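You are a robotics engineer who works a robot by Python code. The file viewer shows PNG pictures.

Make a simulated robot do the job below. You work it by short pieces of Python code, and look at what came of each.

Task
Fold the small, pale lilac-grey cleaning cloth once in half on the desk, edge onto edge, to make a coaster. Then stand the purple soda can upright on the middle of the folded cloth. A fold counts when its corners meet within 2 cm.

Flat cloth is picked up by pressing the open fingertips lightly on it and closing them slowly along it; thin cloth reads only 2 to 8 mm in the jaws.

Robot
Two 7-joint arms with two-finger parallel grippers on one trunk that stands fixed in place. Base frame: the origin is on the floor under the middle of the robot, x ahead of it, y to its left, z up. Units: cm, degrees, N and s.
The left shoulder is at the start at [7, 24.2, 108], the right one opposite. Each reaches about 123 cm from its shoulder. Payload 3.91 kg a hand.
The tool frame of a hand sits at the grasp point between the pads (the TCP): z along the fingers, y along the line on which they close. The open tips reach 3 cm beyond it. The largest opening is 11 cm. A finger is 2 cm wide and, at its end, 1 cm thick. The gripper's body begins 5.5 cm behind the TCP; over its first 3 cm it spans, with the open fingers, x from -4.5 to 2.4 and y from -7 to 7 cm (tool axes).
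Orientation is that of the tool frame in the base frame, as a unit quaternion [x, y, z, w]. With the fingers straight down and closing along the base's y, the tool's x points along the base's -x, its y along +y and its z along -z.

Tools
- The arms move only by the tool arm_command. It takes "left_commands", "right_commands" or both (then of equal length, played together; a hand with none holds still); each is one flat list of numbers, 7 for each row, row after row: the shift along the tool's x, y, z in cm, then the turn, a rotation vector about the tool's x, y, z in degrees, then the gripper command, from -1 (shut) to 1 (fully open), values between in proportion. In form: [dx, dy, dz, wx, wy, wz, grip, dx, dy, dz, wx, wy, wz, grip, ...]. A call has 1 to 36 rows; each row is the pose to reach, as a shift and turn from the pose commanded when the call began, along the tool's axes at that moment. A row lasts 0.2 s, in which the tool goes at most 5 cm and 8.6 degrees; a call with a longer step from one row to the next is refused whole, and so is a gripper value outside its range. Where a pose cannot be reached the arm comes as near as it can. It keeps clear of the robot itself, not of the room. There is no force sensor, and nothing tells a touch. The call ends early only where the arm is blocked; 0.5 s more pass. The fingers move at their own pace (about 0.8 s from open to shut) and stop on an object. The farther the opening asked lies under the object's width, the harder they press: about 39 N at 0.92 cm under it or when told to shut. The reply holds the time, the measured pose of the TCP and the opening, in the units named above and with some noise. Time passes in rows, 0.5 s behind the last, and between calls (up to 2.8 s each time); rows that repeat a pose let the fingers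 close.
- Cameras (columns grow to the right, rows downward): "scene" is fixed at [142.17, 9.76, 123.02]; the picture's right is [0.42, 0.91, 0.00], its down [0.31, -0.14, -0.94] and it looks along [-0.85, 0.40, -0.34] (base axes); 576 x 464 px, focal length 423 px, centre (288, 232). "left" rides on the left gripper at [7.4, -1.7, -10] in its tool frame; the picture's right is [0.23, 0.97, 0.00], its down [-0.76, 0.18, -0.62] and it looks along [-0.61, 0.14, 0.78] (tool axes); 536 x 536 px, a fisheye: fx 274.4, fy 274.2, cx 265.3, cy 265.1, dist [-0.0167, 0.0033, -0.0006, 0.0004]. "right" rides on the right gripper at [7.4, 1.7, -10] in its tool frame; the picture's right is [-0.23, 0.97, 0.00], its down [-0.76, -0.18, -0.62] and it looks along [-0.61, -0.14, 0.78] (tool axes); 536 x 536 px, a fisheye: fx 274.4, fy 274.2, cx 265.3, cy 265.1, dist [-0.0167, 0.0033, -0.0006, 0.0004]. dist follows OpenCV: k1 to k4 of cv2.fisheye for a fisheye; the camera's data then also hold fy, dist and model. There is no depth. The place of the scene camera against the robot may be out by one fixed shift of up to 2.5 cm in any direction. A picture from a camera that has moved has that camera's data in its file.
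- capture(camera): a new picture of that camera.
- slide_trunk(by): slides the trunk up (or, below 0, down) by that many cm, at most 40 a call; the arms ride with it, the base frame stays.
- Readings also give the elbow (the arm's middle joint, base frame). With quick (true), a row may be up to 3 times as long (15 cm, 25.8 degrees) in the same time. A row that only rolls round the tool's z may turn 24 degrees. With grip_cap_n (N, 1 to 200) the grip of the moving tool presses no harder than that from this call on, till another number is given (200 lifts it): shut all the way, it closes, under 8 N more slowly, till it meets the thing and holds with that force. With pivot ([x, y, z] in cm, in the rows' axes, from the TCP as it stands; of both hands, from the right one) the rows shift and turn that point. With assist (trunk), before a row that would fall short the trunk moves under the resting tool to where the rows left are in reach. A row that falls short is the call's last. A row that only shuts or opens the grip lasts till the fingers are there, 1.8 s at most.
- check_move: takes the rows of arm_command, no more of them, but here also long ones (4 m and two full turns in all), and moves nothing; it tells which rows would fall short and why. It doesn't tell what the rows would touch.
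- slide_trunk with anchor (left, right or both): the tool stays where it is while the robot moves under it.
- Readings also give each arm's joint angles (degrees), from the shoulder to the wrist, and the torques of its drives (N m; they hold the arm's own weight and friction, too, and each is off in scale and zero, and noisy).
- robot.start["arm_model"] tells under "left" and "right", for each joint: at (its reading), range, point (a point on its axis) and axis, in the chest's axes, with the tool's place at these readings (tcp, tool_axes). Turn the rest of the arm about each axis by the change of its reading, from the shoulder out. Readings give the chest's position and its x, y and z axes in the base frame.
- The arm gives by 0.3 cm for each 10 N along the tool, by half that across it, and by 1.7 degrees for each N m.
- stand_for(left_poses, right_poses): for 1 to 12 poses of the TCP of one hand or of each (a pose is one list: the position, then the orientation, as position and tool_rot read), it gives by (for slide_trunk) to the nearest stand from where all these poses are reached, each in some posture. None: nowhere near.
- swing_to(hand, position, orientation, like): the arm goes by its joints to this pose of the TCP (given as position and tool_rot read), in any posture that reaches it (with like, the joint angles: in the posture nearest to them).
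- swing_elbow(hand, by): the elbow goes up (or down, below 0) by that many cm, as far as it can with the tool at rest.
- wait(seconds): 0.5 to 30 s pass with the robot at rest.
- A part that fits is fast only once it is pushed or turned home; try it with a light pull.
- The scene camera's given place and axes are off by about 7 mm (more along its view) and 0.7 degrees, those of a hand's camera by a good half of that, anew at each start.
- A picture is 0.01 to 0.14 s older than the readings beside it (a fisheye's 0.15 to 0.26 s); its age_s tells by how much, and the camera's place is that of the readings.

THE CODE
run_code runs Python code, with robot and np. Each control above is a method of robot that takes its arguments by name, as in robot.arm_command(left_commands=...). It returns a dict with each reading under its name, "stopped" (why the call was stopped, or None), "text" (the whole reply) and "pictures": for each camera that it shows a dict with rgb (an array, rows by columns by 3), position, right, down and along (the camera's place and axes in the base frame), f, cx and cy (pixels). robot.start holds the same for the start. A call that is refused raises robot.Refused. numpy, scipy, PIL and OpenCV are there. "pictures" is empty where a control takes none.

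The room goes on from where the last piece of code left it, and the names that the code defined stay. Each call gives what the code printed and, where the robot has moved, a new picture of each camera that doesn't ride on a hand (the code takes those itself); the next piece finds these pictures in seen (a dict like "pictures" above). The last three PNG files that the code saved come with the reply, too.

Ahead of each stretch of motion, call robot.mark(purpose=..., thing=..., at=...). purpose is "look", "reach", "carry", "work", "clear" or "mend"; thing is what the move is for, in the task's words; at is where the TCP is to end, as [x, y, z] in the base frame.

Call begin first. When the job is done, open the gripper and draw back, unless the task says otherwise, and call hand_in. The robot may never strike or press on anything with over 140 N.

Request:
begin()

```text
The code runs in /workdir/runs/start0.
time: 0.0
left_position: [49.98, 58.82, 101.33]
left_tool_rot: [0.0, 1.0, 0.0, 0.0]
left_grip_width: 11.0
left_joint angles: [-8.8, 78.2, 33.3, 123.8, 93.2, -116.3, 30.2]
left_joint torques: [12.68, 42.43, 16.48, 1.43, 0.09, -0.07, 0.17]
left_elbow: [8.7, 77.58, 98.53]
right_position: [78.95, 3.1, 107.0]
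right_tool_rot: [0.0, 1.0, -0.001, 0.0]
right_grip_width: 11.0
right_joint angles: [85.3, 18.8, -62.8, 91.0, 85.2, -115.4, 70.0]
right_joint torques: [57.93, -1.52, 20.5, 1.92, 0.23, -0.14, 0.07]
right_elbow: [59.16, -38.49, 105.26]
trunk travel left (down, up): [-52.5, 41.5]
chest position: [0.88, 0.48, 107.92]
chest axes: [[1.0, 0.0, -0.008], [0.0, 1.0, -0.004], [0.008, 0.004, 1.0]]
at 0 s; pictures: scene
```

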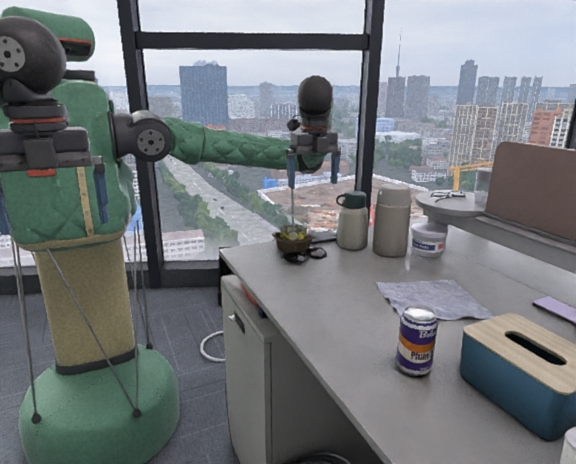

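```python
import numpy as np, cv2
from PIL import Image
print(robot.start.keys())
print(robot.start['arm_model'])
P={}
for c in ['scene','left','right']:
    r=robot.capture(camera=c)
    p=r['pictures'][c]; P[c]=p
    print(c,{k:v for k,v in p.items() if k!='rgb'})
    im=Image.fromarray(p['rgb'])
    im=im.resize((im.width*2,im.height*2),Image.LANCZOS)
    im.save(f'{c}0.png')
print(r['text'])
```

```text
dict_keys(['stopped', 'text', 'time', 'left_position', 'left_tool_rot', 'left_grip_width', 'left_joint angles', 'left_joint torques', 'left_elbow', 'right_position', 'right_tool_rot', 'right_grip_width', 'right_joint angles', 'right_joint torques', 'right_elbow', 'trunk travel left (down, up)', 'chest position', 'chest axes', 'pictures', 'arm_model'])
{'left': {'at': [-8.82, 78.23, 33.31, 123.82, 93.17, -116.32, 30.16], 'range': [[-66.0, 170.0], [-23.0, 147.0], [-147.0, 147.0], [2.0, 144.0], [-164.0, 164.0], [-115.0, 115.0], [-172.0, 172.0]], 'point': [[6.13, 15.15, 0.19], [6.13, 23.81, 0.22], [5.65, 39.71, -2.99], [7.88, 77.21, -8.96], [21.94, 73.21, -1.51], [48.02, 57.82, 13.82], [48.1, 57.87, 8.32]], 'axis': [[0.0, -1.0, -0.004], [0.9894, 0.0006, -0.1454], [0.0297, -0.9798, 0.1979], [0.4244, -0.1669, -0.89], [-0.7684, 0.4535, -0.4515], [-0.5017, -0.8649, -0.0149], [-0.0153, -0.0083, 0.9998]], 'slides': [False, False, False, False, False, False, False], 'tcp': [48.31, 57.98, -5.18], 'tool_axes': [[-0.9999, -0.0006, -0.0153], [-0.0008, 1.0, 0.0083], [0.0153, 0.0083, -0.9998]]}, 'right': {'at': [85.33, 18.77, -62.83, 91.03, 85.2, -115.38, 70.0], 'range': [[-66.0, 170.0], [-23.0, 147.0], [-147.0, 147.0], [2.0, 144.0], [-164.0, 164.0], [-115.0, 115.0], [-172.0, 172.0]], 'point': [[6.13, -16.02, 0.06], [6.13, -24.69, 0.02], [21.45, -29.9, -1.12], [58.38, -38.95, -2.18],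 [66.73, -26.57, 4.6], [76.98, 2.16, 19.5], [77.07, 2.2, 14.0]], 'axis': [[0.0, -1.0, -0.004], [-0.0734, 0.004, -0.9973], [0.9443, -0.3214, -0.0708], [-0.0812, -0.4359, 0.8963], [0.3019, 0.8463, 0.439], [0.9397, -0.3417, 0.0123], [0.0155, 0.0065, -0.9999]], 'slides': [False, False, False, False, False, False, False], 'tcp': [77.27, 2.29, 0.5], 'tool_axes': [[-0.9999, -0.0004, -0.0155], [-0.0005, 1.0, 0.0065], [0.0155, 0.0065, -0.9999]]}}
scene {'position': array([142.17,   9.76, 123.02]), 'right': array([0.4205, 0.9073, 0.    ]), 'down': array([ 0.3076, -0.1426, -0.9408]), 'along': array([-0.8536,  0.3956, -0.339 ]), 'f': 422.8, 'cx': 288.0, 'cy': 232.0, 'age_s': 0.119}
left {'position': array([ 42.72,  57.18, 111.4 ]), 'right': array([-0.2274,  0.9738, -0.0019]), 'down': array([0.7627, 0.1793, 0.6214]), 'along': array([ 0.6055,  0.14  , -0.7835]), 'f': 274.4, 'cx': 265.3, 'cy': 265.1, 'fy': 274.2, 'dist': array([-0.0167,  0.0033, -0.0006,  0.0004]), 'model': 'fisheye', 'age_s': 0.189}
right {'position': array([ 71.71,   5.  , 117.27]), 'right': array([ 0.2268,  0.9739, -0.0014]), 'down': array([ 0.7626, -0.1767,  0.6223]), 'along': array([ 0.6058, -0.1422, -0.7828]), 'f': 274.4, 'cx': 265.3, 'cy': 265.1, 'fy': 274.2, 'dist': array([-0.0167,  0.0033, -0.0006,  0.0004]), 'model': 'fisheye', 'age_s': 0.192}
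taken
at 0 s; pictures: scene0.png, left0.png, right0.png
```

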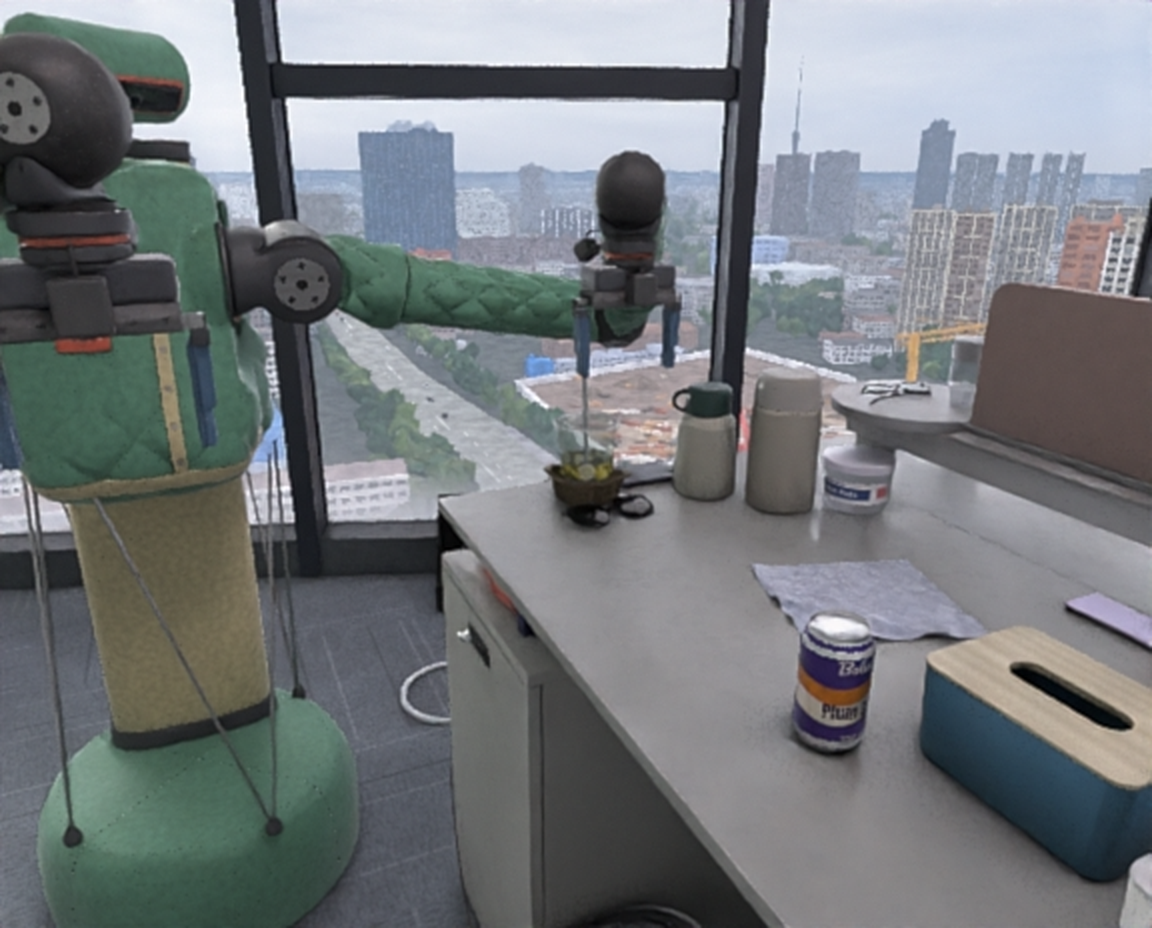

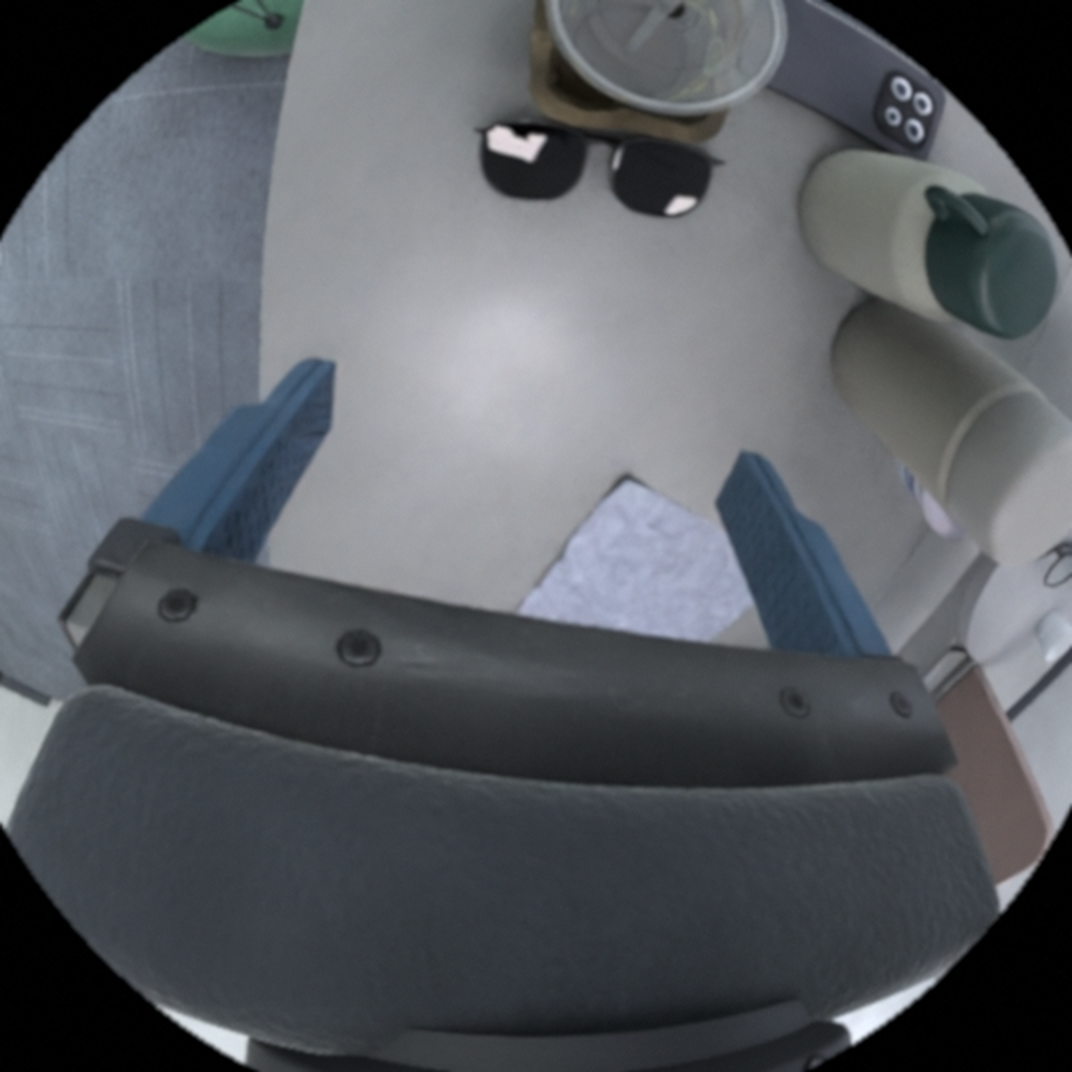

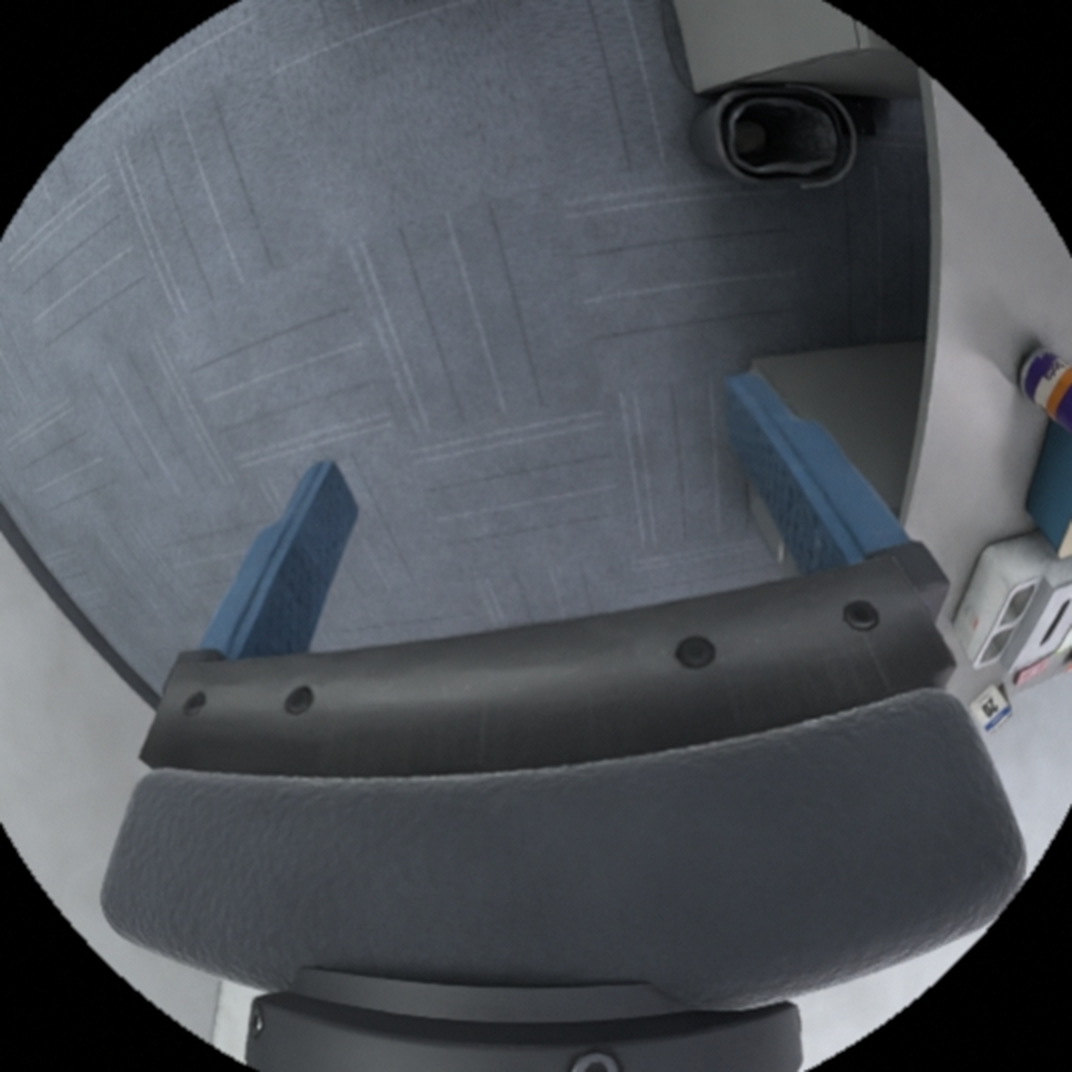

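```python
from scipy.spatial.transform import Rotation as Rot
def ray(p,u,v):
    if p.get('model')=='fisheye':
        K=np.array([[p['f'],0,p['cx']],[0,p['fy'],p['cy']],[0,0,1]])
        x=(u-p['cx'])/p['f']; y=(v-p['cy'])/p['fy']
        td=np.hypot(x,y); t=td; k=p['dist']
        for _ in range(20):
            t=td/(1+k[0]*t**2+k[1]*t**4+k[2]*t**6+k[3]*t**8)
        s=np.sin(t)/max(td,1e-9)
        d=np.array([x*s,y*s,np.cos(t)])
    else:
        d=np.array([(u-p['cx'])/p['f'],(v-p['cy'])/p['f'],1.]); d/=np.linalg.norm(d)
    w=d[0]*p['right']+d[1]*p['down']+d[2]*p['along']
    return np.array(p['position'],float),w/np.linalg.norm(w)
def proj(p,X):
    X=np.atleast_2d(np.array(X,float))-p['position']
    x,y,z=X@p['right'],X@p['down'],X@p['along']
    if p.get('model')=='fisheye':
        r=np.hypot(x,y); t=np.arctan2(r,z); k=p['dist']
        td=t*(1+k[0]*t**2+k[1]*t**4+k[2]*t**6+k[3]*t**8)
        return np.stack([p['cx']+p['f']*td*x/np.maximum(r,1e-9),p['cy']+p['fy']*td*y/np.maximum(r,1e-9)],-1)
    return np.stack([p['cx']+p['f']*x/z,p['cy']+p['f']*y/z],-1)
def onz(p,u,v,z):
    o,d=ray(p,u,v); return o+d*(z-o[2])/d[2]
def tri(obs):
    A=np.zeros((3,3));b=np.zeros(3);rs=[]
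    for p,u,v in obs:
        o,d=ray(p,u,v); M=np.eye(3)-np.outer(d,d);A+=M;b+=M@o;rs.append((o,d))
    X=np.linalg.solve(A,b)
    return X,[float(np.linalg.norm(np.cross(X-o,d))) for o,d in rs]
def crop(p,box,s,name):
    im=Image.fromarray(p['rgb']).crop(box); im=im.resize((im.width*s,im.height*s),Image.BICUBIC); im.save(name)
print('cloth corner',tri([(P['scene'],376.3,282.3),(P['left'],313.5,238.5)]))
print('glass L',tri([(P['scene'],294,258),(P['left'],266,81)]))
print('glass R',tri([(P['scene'],317,253),(P['left'],330,89)]))
print('can base',tri([(P['scene'],415,368),(P['right'],521,186)]))
crop(P['scene'],(360,260,576,400),5,'a.png')
crop(P['left'],(230,210,420,340),5,'b.png')
crop(P['right'],(440,140,536,380),4,'c.png')
```

```text
cloth corner (array([64.15101627, 70.27529965, 74.70495931]), [0.2522401415071061, 0.25224014150709995])
glass L (array([42.65186512, 57.42584162, 75.42656097]), [0.3005785289979785, 0.30057852899797427])
glass R (array([41.44561671, 65.47772609, 75.02859298]), [0.3291378657903061, 0.32913786579035254])
can base (array([94.83034043, 57.02886482, 75.33277848]), [0.7413823576741755, 0.7413823576741791])
at 0 s; pictures: a.png, b.png, c.png
```

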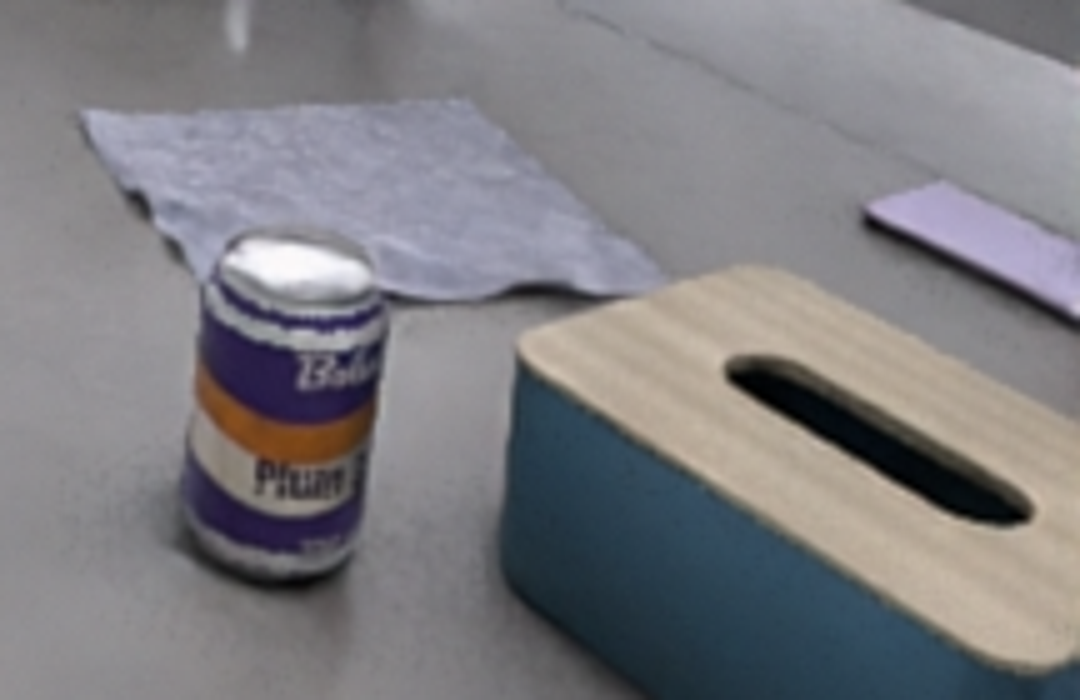

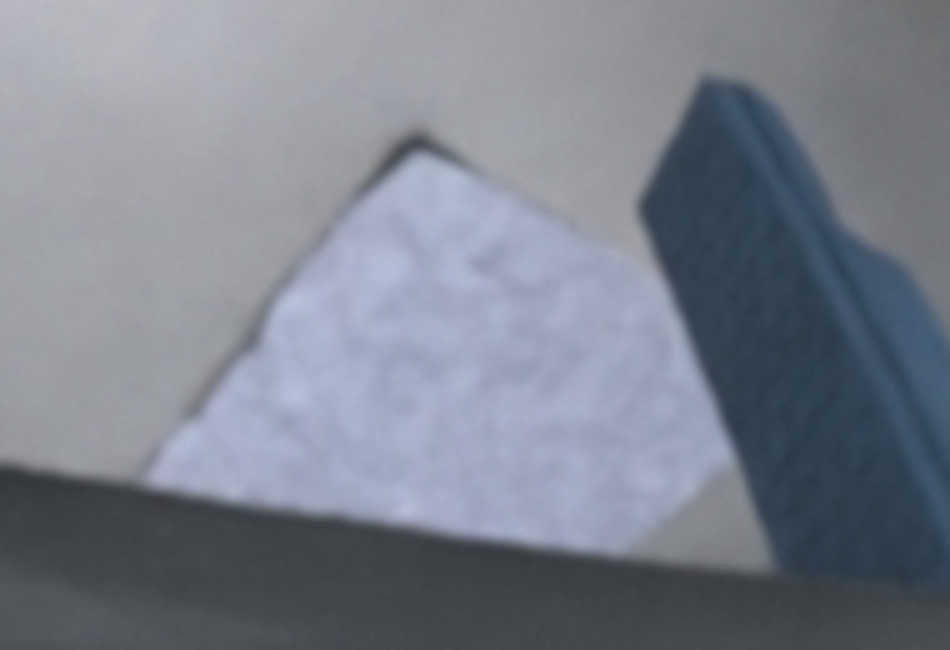

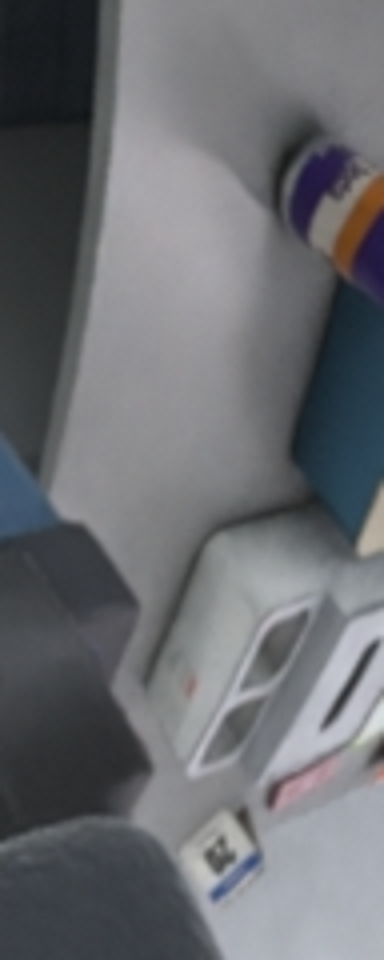

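```python
S=P['scene']
for zd in (73.5,74.5):
    print(zd)
    for n,(u,v) in dict(A=(376.3,282.3),B=(453.5,280),C=(494.5,317),Cn=(440,320),Dn=(400,315.5),canbase=(414,368),box1=(460,375),box2=(550,440),ph=(533,303),edge1=(220,251),edge2=(390,463),therm1=(352,246),therm2=(390,252),jar=(427,253)).items():
        print(n,onz(S,u,v,zd).round(1))
print('cantop',[onz(S,419,313.5,z).round(1) for z in (84,85,86,87)])
def ortho(p,z,x0,x1,y0,y1,s=10):
    xs=np.arange(x1,x0,-1/s); ys=np.arange(y1,y0,-1/s)
    X,Y=np.meshgrid(xs,ys,indexing='ij')
    uv=proj(p,np.stack([X.ravel(),Y.ravel(),np.full(X.size,z)],-1)).astype(np.float32)
    im=cv2.remap(p['rgb'],uv[:,0].reshape(X.shape),uv[:,1].reshape(X.shape),cv2.INTER_CUBIC)
    im=np.ascontiguousarray(im)
    for x in range(int(np.ceil(x0/5)*5),int(x1)+1,5):
        r=int((x1-x)*s); cv2.line(im,(0,r),(12,r),(255,0,0),1); cv2.putText(im,str(x),(14,r+4),0,0.4,(255,0,0),1)
        for y in range(int(np.ceil(y0/5)*5),int(y1)+1,5):
            cv2.circle(im,(int((y1-y)*s),r),1,(255,0,0),-1)
    for y in range(int(np.ceil(y0/5)*5),int(y1)+1,5):
        c=int((y1-y)*s); cv2.line(im,(c,0),(c,12),(255,0,0),1); cv2.putText(im,str(y),(c-8,24),0,0.4,(255,0,0),1)
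    return im
Image.fromarray(ortho(S,74.2,30,120,35,115,10)).save('a.png')
Image.fromarray(ortho(P['left'],74.2,30,120,35,115,10)).save('b.png')
```

```text
73.5
A [62.1 72.2 73.5]
B [69.5 91.4 73.5]
C [87.2 85.7 73.5]
Cn [83.1 73.8 73.5]
Dn [77.9 67.1 73.5]
canbase [93.6 57.6 73.5]
box1 [98.6 63.7 73.5]
box2 [114.9  64.6  73.5]
ph [86.5 99.2 73.5]
edge1 [24.3 41.4 73.5]
edge2 [108.3  40.9  73.5]
therm1 [37.9 80.4 73.5]
therm2 [46.9 88.2 73.5]
jar [52.3 97.9 73.5]
74.5
A [63.7 70.9 74.5]
B [71.  89.7 74.5]
C [88.3 84.2 74.5]
Cn [84.3 72.5 74.5]
Dn [79.2 66.  74.5]
canbase [94.6 56.7 74.5]
box1 [99.5 62.7 74.5]
box2 [115.4  63.5  74.5]
ph [87.7 97.4 74.5]
edge1 [26.7 40.7 74.5]
edge2 [108.9  40.3  74.5]
therm1 [40.  79.  74.5]
therm2 [48.8 86.6 74.5]
jar [54.1 96.2 74.5]
cantop [array([92.4, 58.4, 84. ]), array([93.7, 57.2, 85. ]), array([94.9, 55.9, 86. ]), array([96.2, 54.7, 87. ])]
at 0 s; pictures: a.png, b.png
```

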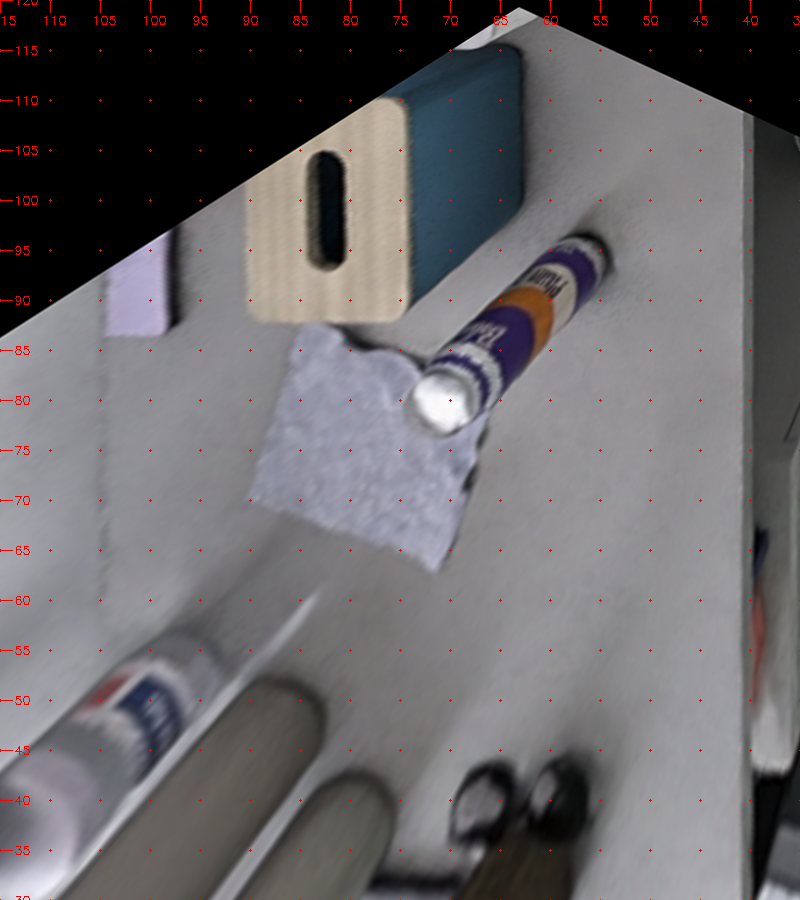

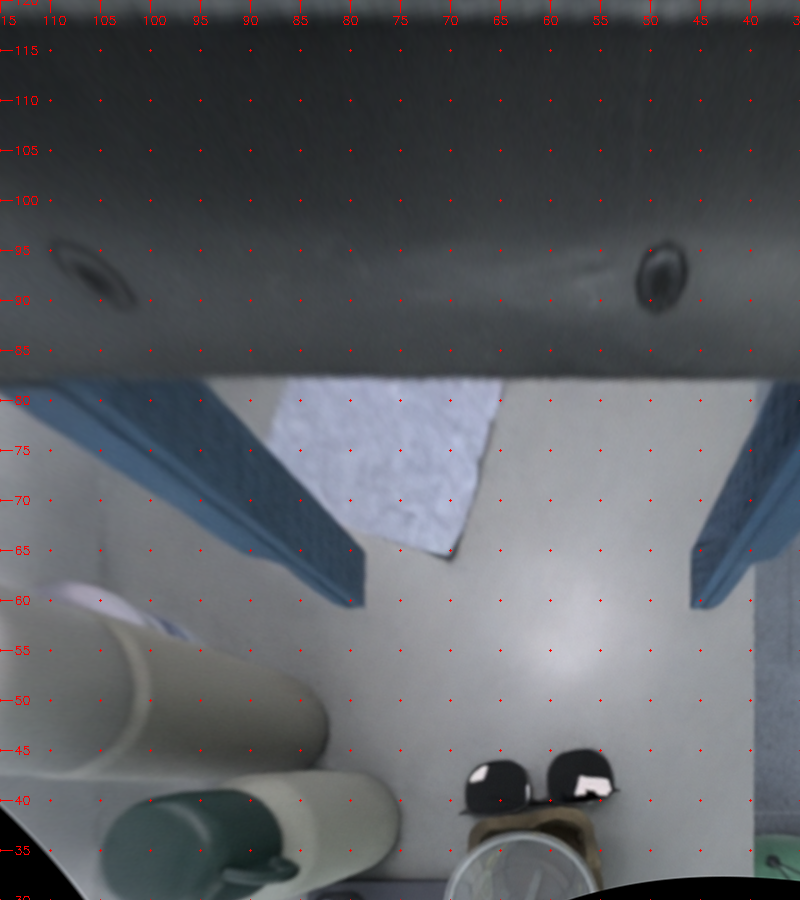

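```python
L0=P['left']
print('green flask top',tri([(S,355,193),(L0,508,140)]))
print('big flask top',[onz(S,394,189,z).round(1) for z in (92,94,96,98)],[onz(L0,520,243,z).round(1) for z in (92,94,96,98)])
print('straw top',[onz(S,292,186,z).round(1) for z in (92,94,96,98)])
print('shelf',[onz(S,418,198,z).round(1) for z in (86,88,90,92,94)],[onz(L0,485,315,z).round(1) for z in (86,88,90,92,94)])
print('box top corner',[onz(S,464,329,z).round(1) for z in (81,82,83,84)])
AM=robot.start['arm_model']['left']
def fk(q,chest=None):
    ch=np.array(robot.start['chest position']) if chest is None else np.array(chest)
    CA=np.array(robot.start['chest axes']).T
    R=np.eye(3);t=np.zeros(3);pts=[]
    for i in range(7):
        p=np.array(AM['point'][i]);a=np.array(AM['axis'][i]);a=a/np.linalg.norm(a)
        pts.append(R@p+t)
        Ri=Rot.from_rotvec(a*np.radians(q[i]-AM['at'][i])).as_matrix()
        t=R@(p-Ri@p)+t; R=R@Ri
    tcp=R@np.array(AM['tcp'])+t; ax=R@np.array(AM['tool_axes']).T
    return CA@tcp+ch,CA@ax,np.array([CA@p+ch for p in pts])
print(fk(AM['at']))
R0=Rot.from_quat([0,1,0,0])
def Rz(a): return Rot.from_euler('z',a,degrees=True)
cmd={'p':np.array([50.,58.8,101.3]),'R':R0,'g':1.0}
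def rel(p,R,g,base=None):
    b=base or cmd
    return list(b['R'].inv().apply(np.array(p)-b['p']))+list(np.degrees((b['R'].inv()*R).as_rotvec()))+[g]
Rg=Rz(-17)*R0
rows=rel([68,72,96],Rg,0)+rel([79,84,86],Rg,0)+rel([79,84,77],Rg,0)+rel([77,77,88],Rg,0)+rel([74,67,79],Rg*Rot.from_euler('x',-35,degrees=True),0)
print(robot.check_move(left_commands=[float(x) for x in rows])['text'])
print((Rg*Rot.from_euler('x',-35,degrees=True)).as_matrix())
print(robot.stand_for(right_poses=[[65,70,77,0,1,0,0]])['text'])
```

```text
green flask top (array([38.22200318, 80.18292985, 90.84979183]), [0.023498683403573, 0.023498683403570905])
big flask top [array([42.8, 91. , 92. ]), array([49.2, 85.8, 94. ]), array([55.6, 80.6, 96. ]), array([62. , 75.3, 98. ])] [array([47.3, 90. , 92. ]), array([46.8, 86.6, 94. ]), array([46.3, 83.3, 96. ]), array([45.9, 79.9, 98. ])]
straw top [array([26.4, 64.8, 92. ]), array([33.9, 61.2, 94. ]), array([41.3, 57.7, 96. ]), array([48.8, 54.1, 98. ])]
shelf [array([ 36.9, 106.2,  86. ]), array([ 42.6, 101. ,  88. ]), array([48.2, 95.8, 90. ]), array([53.9, 90.6, 92. ]), array([59.6, 85.4, 94. ])] [array([ 64.6, 106. ,  86. ]), array([ 62.9, 102.1,  88. ]), array([61.2, 98.3, 90. ]), array([59.5, 94.5, 92. ]), array([57.7, 90.6, 94. ])]
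box top corner [array([96.1, 65.8, 81. ]), array([97.2, 64.5, 82. ]), array([98.3, 63.2, 83. ]), array([99.4, 61.8, 84. ])]
(array([ 49.14856,  58.43928, 102.1216 ]), array([[-1.0000224e+00, -7.3360000e-04,  7.3016000e-03],
       [-6.6120000e-04,  1.0000332e+00,  4.3008000e-03],
       [-7.2984000e-03,  4.3064000e-03, -9.9995560e-01]]), array([[  7.01152,  15.63076, 108.00036],
       [  7.01176,  24.29088, 107.99572],
       [  6.50608,  40.17804, 104.72596],
       [  8.68832,  77.65416,  98.58812],
       [ 22.80792,  73.68396, 105.94164],
       [ 49.01056,  58.35528, 121.12456],
       [ 49.04656,  58.38328, 115.62372]]))
every row is in reach
[[-0.95630476  0.23949688  0.16769752]
 [ 0.2923717   0.783359    0.54851387]
 [ 0.          0.57357644 -0.81915204]]
by: None
at 0 s; pictures: scene
```

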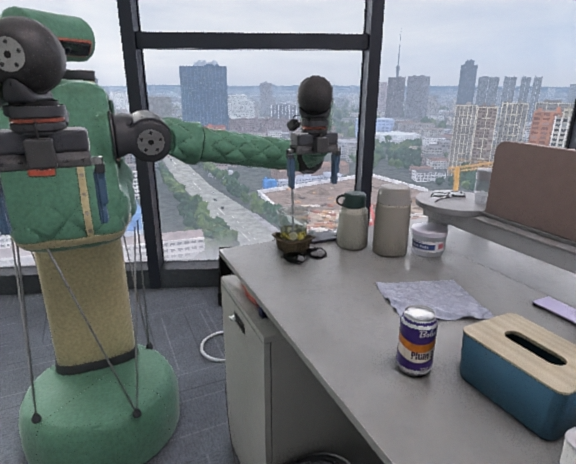

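```python
def ik_step(q,p,R,chest=None,it=8):
    q=np.array(q,float)
    for _ in range(it):
        t,A,_p=fk(q,chest)
        e=np.r_[(p-t)/30,Rot.from_matrix(R.as_matrix()@A.T).as_rotvec()]
        J=np.zeros((6,7))
        for i in range(7):
            dq=q.copy();dq[i]+=0.01
            t2,A2,_p=fk(dq,chest)
            J[:,i]=np.r_[(t2-t)/30,Rot.from_matrix(A2@np.linalg.inv(A)).as_rotvec()]/0.01
        q+=np.linalg.pinv(J)@e
    return q
from scipy.spatial.transform import Slerp
OBS={'big':([47,86.5,94.5],4.5),'green':([38,80,92.5],3.5),'straw':([34,61,95],0.5)}
def clear(pts):
    out={}
    segs=np.concatenate([np.linspace(pts[1],pts[3],30),np.linspace(pts[3],pts[5],30)])
    for n,(c,r) in OBS.items():
        dh=np.maximum(np.hypot(segs[:,0]-c[0],segs[:,1]-c[1])-r,0); dz=np.maximum(segs[:,2]-c[2],0)
        out[n]=round(float(np.hypot(dh,dz).min()),1)
    return out
def simpath(q,way,chest=None):
    t,A,_=fk(q,chest);Rc=Rot.from_matrix(A)
    for p,R in way:
        sl=Slerp([0,1],Rot.concatenate([Rc,R]))
        for s in np.linspace(0,1,8)[1:]:
            q=ik_step(q,t+(np.array(p)-t)*s,sl(s),chest,3)
        t=np.array(p,float);Rc=R
        pts=fk(q,chest)[2]
        print(p,q.round(0),'elbow',pts[3].round(0),clear(pts))
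    return q
way=[([60,66,99],Rz(-8)*R0),([68,72,96],Rg),([79,84,86],Rg),([79,84,77],Rg),([77,77,88],Rg),([74,67,79],Rg*Rot.from_euler('x',-35,degrees=True)),([94,57,95],Rg),([94,57,83],Rg)]
simpath(AM['at'],way)
print()
simpath(AM['at'],way,np.array(robot.start['chest position'])+[0,0,10])
```

```text
[60, 66, 99] [-13.  95.  21. 107.  96. -96.  10.] elbow [ 12.  78. 113.] {'big': 24.7, 'green': 23.2, 'straw': 23.0}
[68, 72, 96] [-29. 107.  22.  92. 105. -82.  -9.] elbow [ 18.  76. 121.] {'big': 24.6, 'green': 26.1, 'straw': 27.3}
[79, 84, 86] [-59. 120.  30.  61. 120. -71. -30.] elbow [ 33.  70. 120.] {'big': 19.7, 'green': 23.7, 'straw': 23.0}
[79, 84, 77] [-68. 121.  31.  59. 123. -64. -31.] elbow [ 35.  70. 116.] {'big': 14.9, 'green': 19.3, 'straw': 19.7}
[77, 77, 88] [-51. 118.  27.  74. 115. -70. -20.] elbow [ 30.  71. 122.] {'big': 21.9, 'green': 25.3, 'straw': 25.6}
[74, 67, 79] [-48. 128.  12. 100.  71. -58.  31.] elbow [ 35.  67. 128.] {'big': 26.6, 'green': 27.4, 'straw': 24.3}
[94, 57, 95] [-62. 138.  38.  62. 124. -75. -12.] elbow [ 45.  59. 125.] {'big': 37.8, 'green': 37.8, 'straw': 27.9}
[94, 57, 83] [-70. 138.  38.  62. 124. -67. -11.] elbow [ 47.  59. 120.] {'big': 33.5, 'green': 33.8, 'straw': 24.6}

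[60, 66, 99] [-14.  94.  11. 108.  92. -86.  10.] elbow [ 12.  78. 121.] {'big': 27.4, 'green': 27.4, 'straw': 26.7}
[68, 72, 96] [-36. 109.  18.  92. 105. -71.  -9.] elbow [ 21.  75. 131.] {'big': 27.2, 'green': 30.3, 'straw': 32.0}
[79, 84, 86] [-69. 121.  30.  58. 124. -63. -32.] elbow [ 36.  70. 126.] {'big': 22.6, 'green': 27.8, 'straw': 29.4}
[79, 84, 77] [-79. 123.  33.  54. 128. -58. -34.] elbow [ 38.  68. 121.] {'big': 17.6, 'green': 23.2, 'straw': 25.4}
[77, 77, 88] [-59. 119.  26.  72. 118. -61. -21.] elbow [ 33.  71. 129.] {'big': 24.8, 'green': 29.5, 'straw': 32.0}
[74, 67, 79] [-58. 136.   7.  96.  70. -46.  41.] elbow [ 42.  62. 135.] {'big': 30.3, 'green': 32.3, 'straw': 29.5}
[94, 57, 95] [-67. 139.  35.  62. 126. -67. -12.] elbow [ 47.  58. 132.] {'big': 42.2, 'green': 43.7, 'straw': 35.0}
[94, 57, 83] [-76. 141.  36.  59. 127. -60. -13.] elbow [ 50.  57. 125.] {'big': 37.5, 'green': 39.1, 'straw': 31.1}
at 0 s; pictures: none, as the robot has not moved
```

```python
from scipy.interpolate import CubicSpline, PchipInterpolator
def G(w): return float(np.clip(w/11*2-1,-1,1))
def path(way,v=3.0,w=6.0,nmin=2,ease=True,n=None):
    ps=np.array([cmd['p']]+[np.array(x[0],float) for x in way]); Rs=Rot.concatenate([cmd['R']]+[x[1] for x in way]); gs=[cmd['g']]+[x[2] for x in way]
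    d=[max(np.linalg.norm(ps[i+1]-ps[i])/v,np.degrees((Rs[i].inv()*Rs[i+1]).magnitude())/w,1e-3) for i in range(len(way))]
    T=np.r_[0,np.cumsum(d)]
    N=n or max(nmin,int(np.ceil(T[-1]*(1.25 if ease else 1))))
    s=np.linspace(0,1,N+1)[1:]
    if ease: s=0.55*s+0.45*(3*s**2-2*s**3)
    s=np.clip(s*T[-1],0,T[-1])
    f=PchipInterpolator(T,ps); sl=Slerp(T,Rs)
    return [(f(t),sl(t),float(np.interp(t,T,gs))) for t in s]
last={}
def play(poses,**kw):
    global last
    rows=[]
    for p,R,g in poses: rows+=rel(p,R,g)
    r=robot.arm_command(left_commands=[float(x) for x in rows],**kw)
    last=r
    p,R,g=poses[-1]
    cmd.update(p=np.array(p,float),R=R,g=g)
    Rm=Rot.from_quat(r['left_tool_rot'])
    print('stopped',r['stopped'],'t',r['time'],'pos',r['left_position'],'err',(np.array(r['left_position'])-cmd['p']).round(2),'rot err',np.degrees((Rm*R.inv()).as_rotvec()).round(1),'w',r['left_grip_width'])
    print(' elbow',r['left_elbow'],'q',r['left_joint angles'],'tau',r['left_joint torques'],'chest',r['chest position'])
    if r['stopped']: print(r['text'])
    return r
def cap(c='left'):
    return robot.capture(camera=c)['pictures'][c]
def save(p,name,s=2):
    im=Image.fromarray(p['rgb']); im.resize((im.width*s,im.height*s),Image.LANCZOS).save(name)
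cmd['p']=np.array(robot.start['left_position'],float)
robot.mark(purpose='reach',thing='cleaning cloth',at=[79,84,77])
r=play(path([([73,75,93],Rg,1.0)],v=3.5))
L1=cap(); save(L1,'a.png')
Image.fromarray(ortho(L1,74.2,55,105,50,100,20)).save('b.png')
```

```text
stopped None t 2.7 pos [73.02, 74.88, 93.03] err [ 0.02 -0.12  0.03] rot err [0.  0.1 0.1] w 11.0
 elbow [22.91, 74.13, 122.62] q [-38.3, 111.4, 25.6, 84.1, 108.1, -77.3, -13.2] tau [27.16, 35.46, 18.43, -4.75, -0.04, 0.15, 0.24] chest [1.02, 0.44, 107.85]
at 3 s; pictures: scene, a.png, b.png
```

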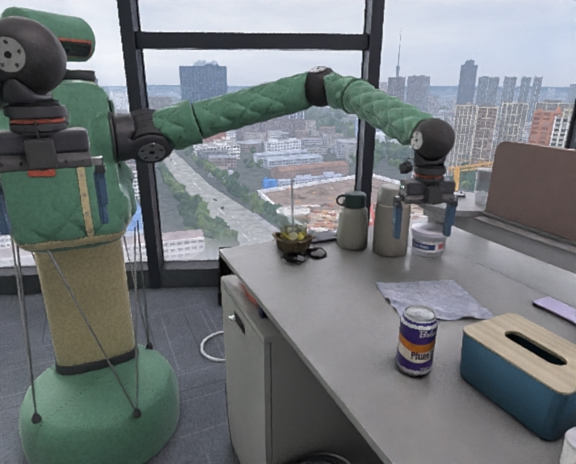

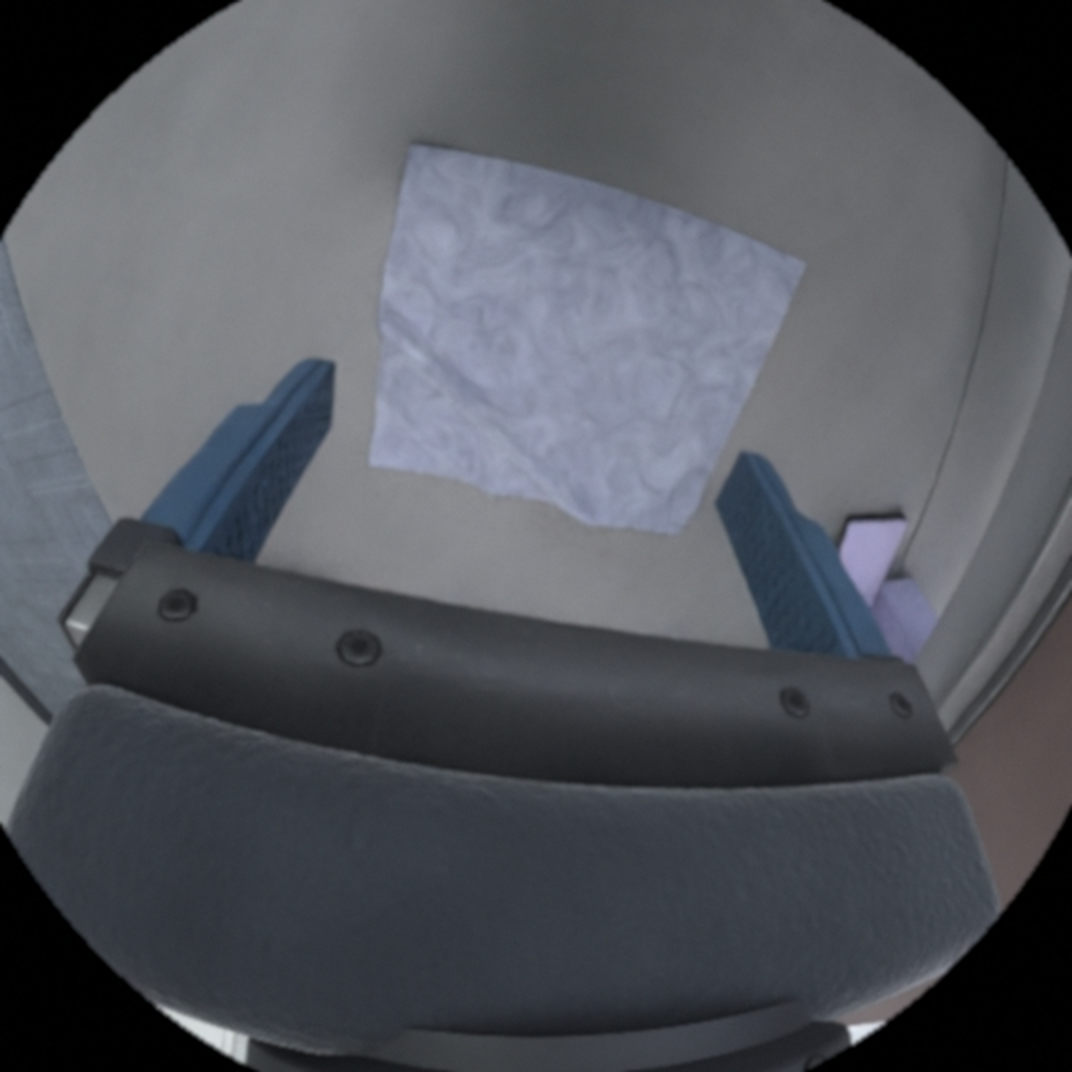

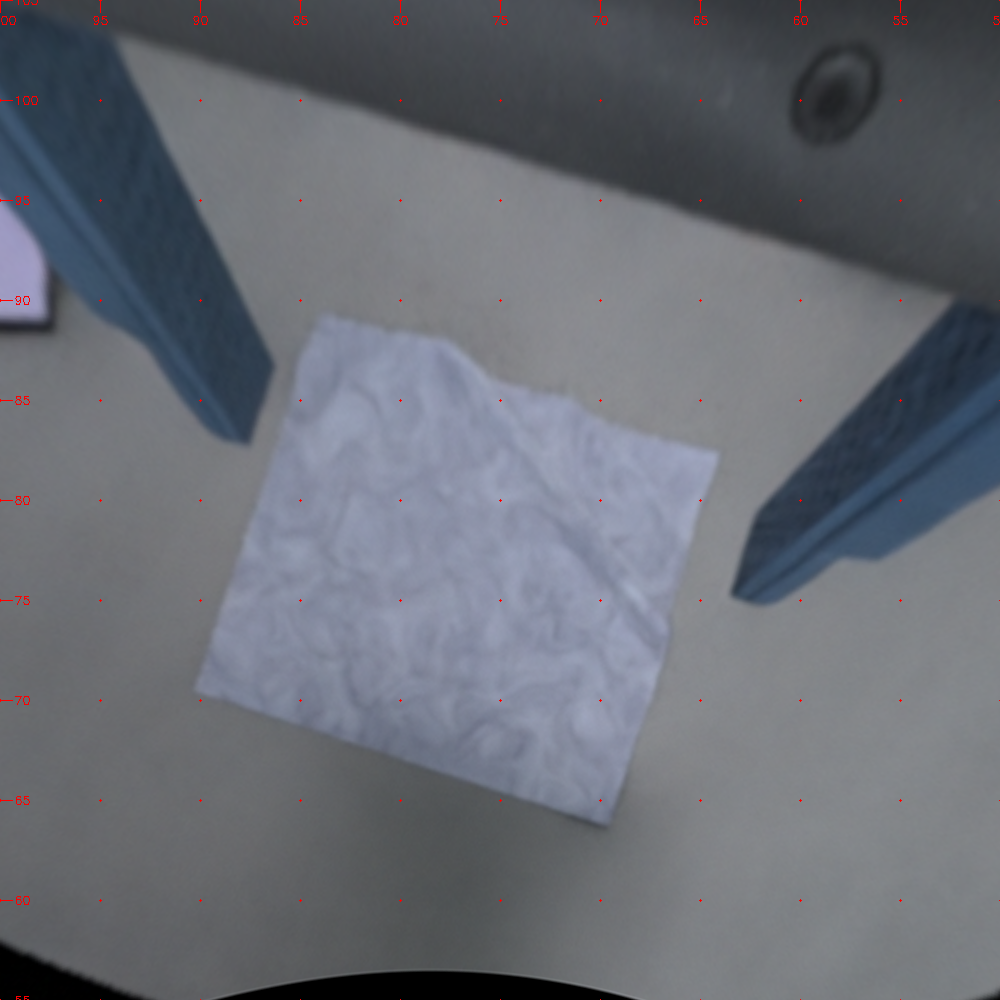

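```python
cA=(205.8,72);cB=(403,131.8);cC=(340.5,266.8);cD=(184.8,232.3)
print('A',tri([(L0,313.7,239.8),(L1,*cA)]),tri([(S,376.3,282.3),(L1,*cA)]))
print('B',tri([(S,453.5,280),(L1,*cB)]))
print('C',tri([(S,494.5,317),(L1,*cC)]))
print('phone',tri([(S,533,303),(L1,424,260)]),tri([(S,548,296.3),(L1,452,259)]))
for z in (74,74.5,75,75.5):
    c=np.array([onz(L1,*k,z) for k in (cA,cB,cC,cD)])
    print(z,c[:,:2].round(1).tolist(),np.linalg.norm(c-np.roll(c,-1,0),axis=1).round(1))
    # desk edge
    print('  edge',onz(L0,131,150,z).round(1),onz(L0,148,20,z).round(1),onz(L1,20,180,z).round(1),onz(L1,50,250,z).round(1),onz(P['right'],470,110,z).round(1),onz(P['right'],460,220,z).round(1))
    print('  seam',onz(L1,500,110,z).round(1),onz(L1,480,205,z).round(1))
crop(L1,(170,55,420,285),4,'a.png')
a=ortho(L0,75,60,85,62,92,30); b=ortho(L1,75,60,85,62,92,30)
Image.fromarray(np.hstack([a,b])).save('b.png')
```

```text
A (array([63.84669921, 69.92132042, 75.34303631]), [0.007143104903128066, 0.00714310490315009]) (array([64.07677028, 70.13450917, 74.95428405]), [0.37818143186773817, 0.37818143186773295])
B (array([70.51445776, 90.3045348 , 74.18791205]), [0.05565212448119336, 0.055652124481203116])
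C (array([88.64412015, 83.9150393 , 74.8403181 ]), [0.1629361125535342, 0.16293611255353846])
phone (array([88.13067114, 96.8269902 , 74.99322102]), [0.17969323185983127, 0.17969323185981256]) (array([ 87.97170938, 101.99310374,  75.4184905 ]), [0.10621221248197503, 0.10621221248201025])
74 [[63.8, 69.7], [70.6, 90.5], [89.5, 84.3], [82.5, 64.1]] [21.9 19.9 21.4 19.6]
  edge [55.1 39.7 74. ] [35.5 39.8 74. ] [70.1 38.9 74. ] [83.  38.8 74. ] [78.8 41.  74. ] [102.6  40.6  74. ]
  seam [ 65.1 105.6  74. ] [ 79.5 105.6  74. ]
74.5 [[63.8, 69.8], [70.5, 90.2], [89.1, 84.2], [82.2, 64.3]] [21.5 19.5 21.1 19.2]
  edge [54.9 39.9 74.5] [35.6 40.  74.5] [70.  39.5 74.5] [82.7 39.4 74.5] [78.8 40.6 74.5] [102.2  40.2  74.5]
  seam [ 65.1 105.1  74.5] [ 79.2 105.1  74.5]
75 [[63.8, 69.9], [70.4, 89.9], [88.7, 84.0], [81.9, 64.5]] [21.1 19.2 20.7 18.9]
  edge [54.7 40.2 75. ] [35.7 40.2 75. ] [69.9 40.1 75. ] [82.4 40.  75. ] [78.7 40.1 75. ] [101.9  39.8  75. ]
  seam [ 65.2 104.5  75. ] [ 79.  104.6  75. ]
75.5 [[63.9, 70.0], [70.3, 89.7], [88.2, 83.9], [81.6, 64.7]] [20.8 18.8 20.3 18.5]
  edge [54.6 40.4 75.5] [35.8 40.5 75.5] [69.8 40.8 75.5] [82.  40.7 75.5] [78.6 39.7 75.5] [101.5  39.4  75.5]
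  seam [ 65.2 104.   75.5] [ 78.8 104.   75.5]
at 3 s; pictures: a.png, b.png
```

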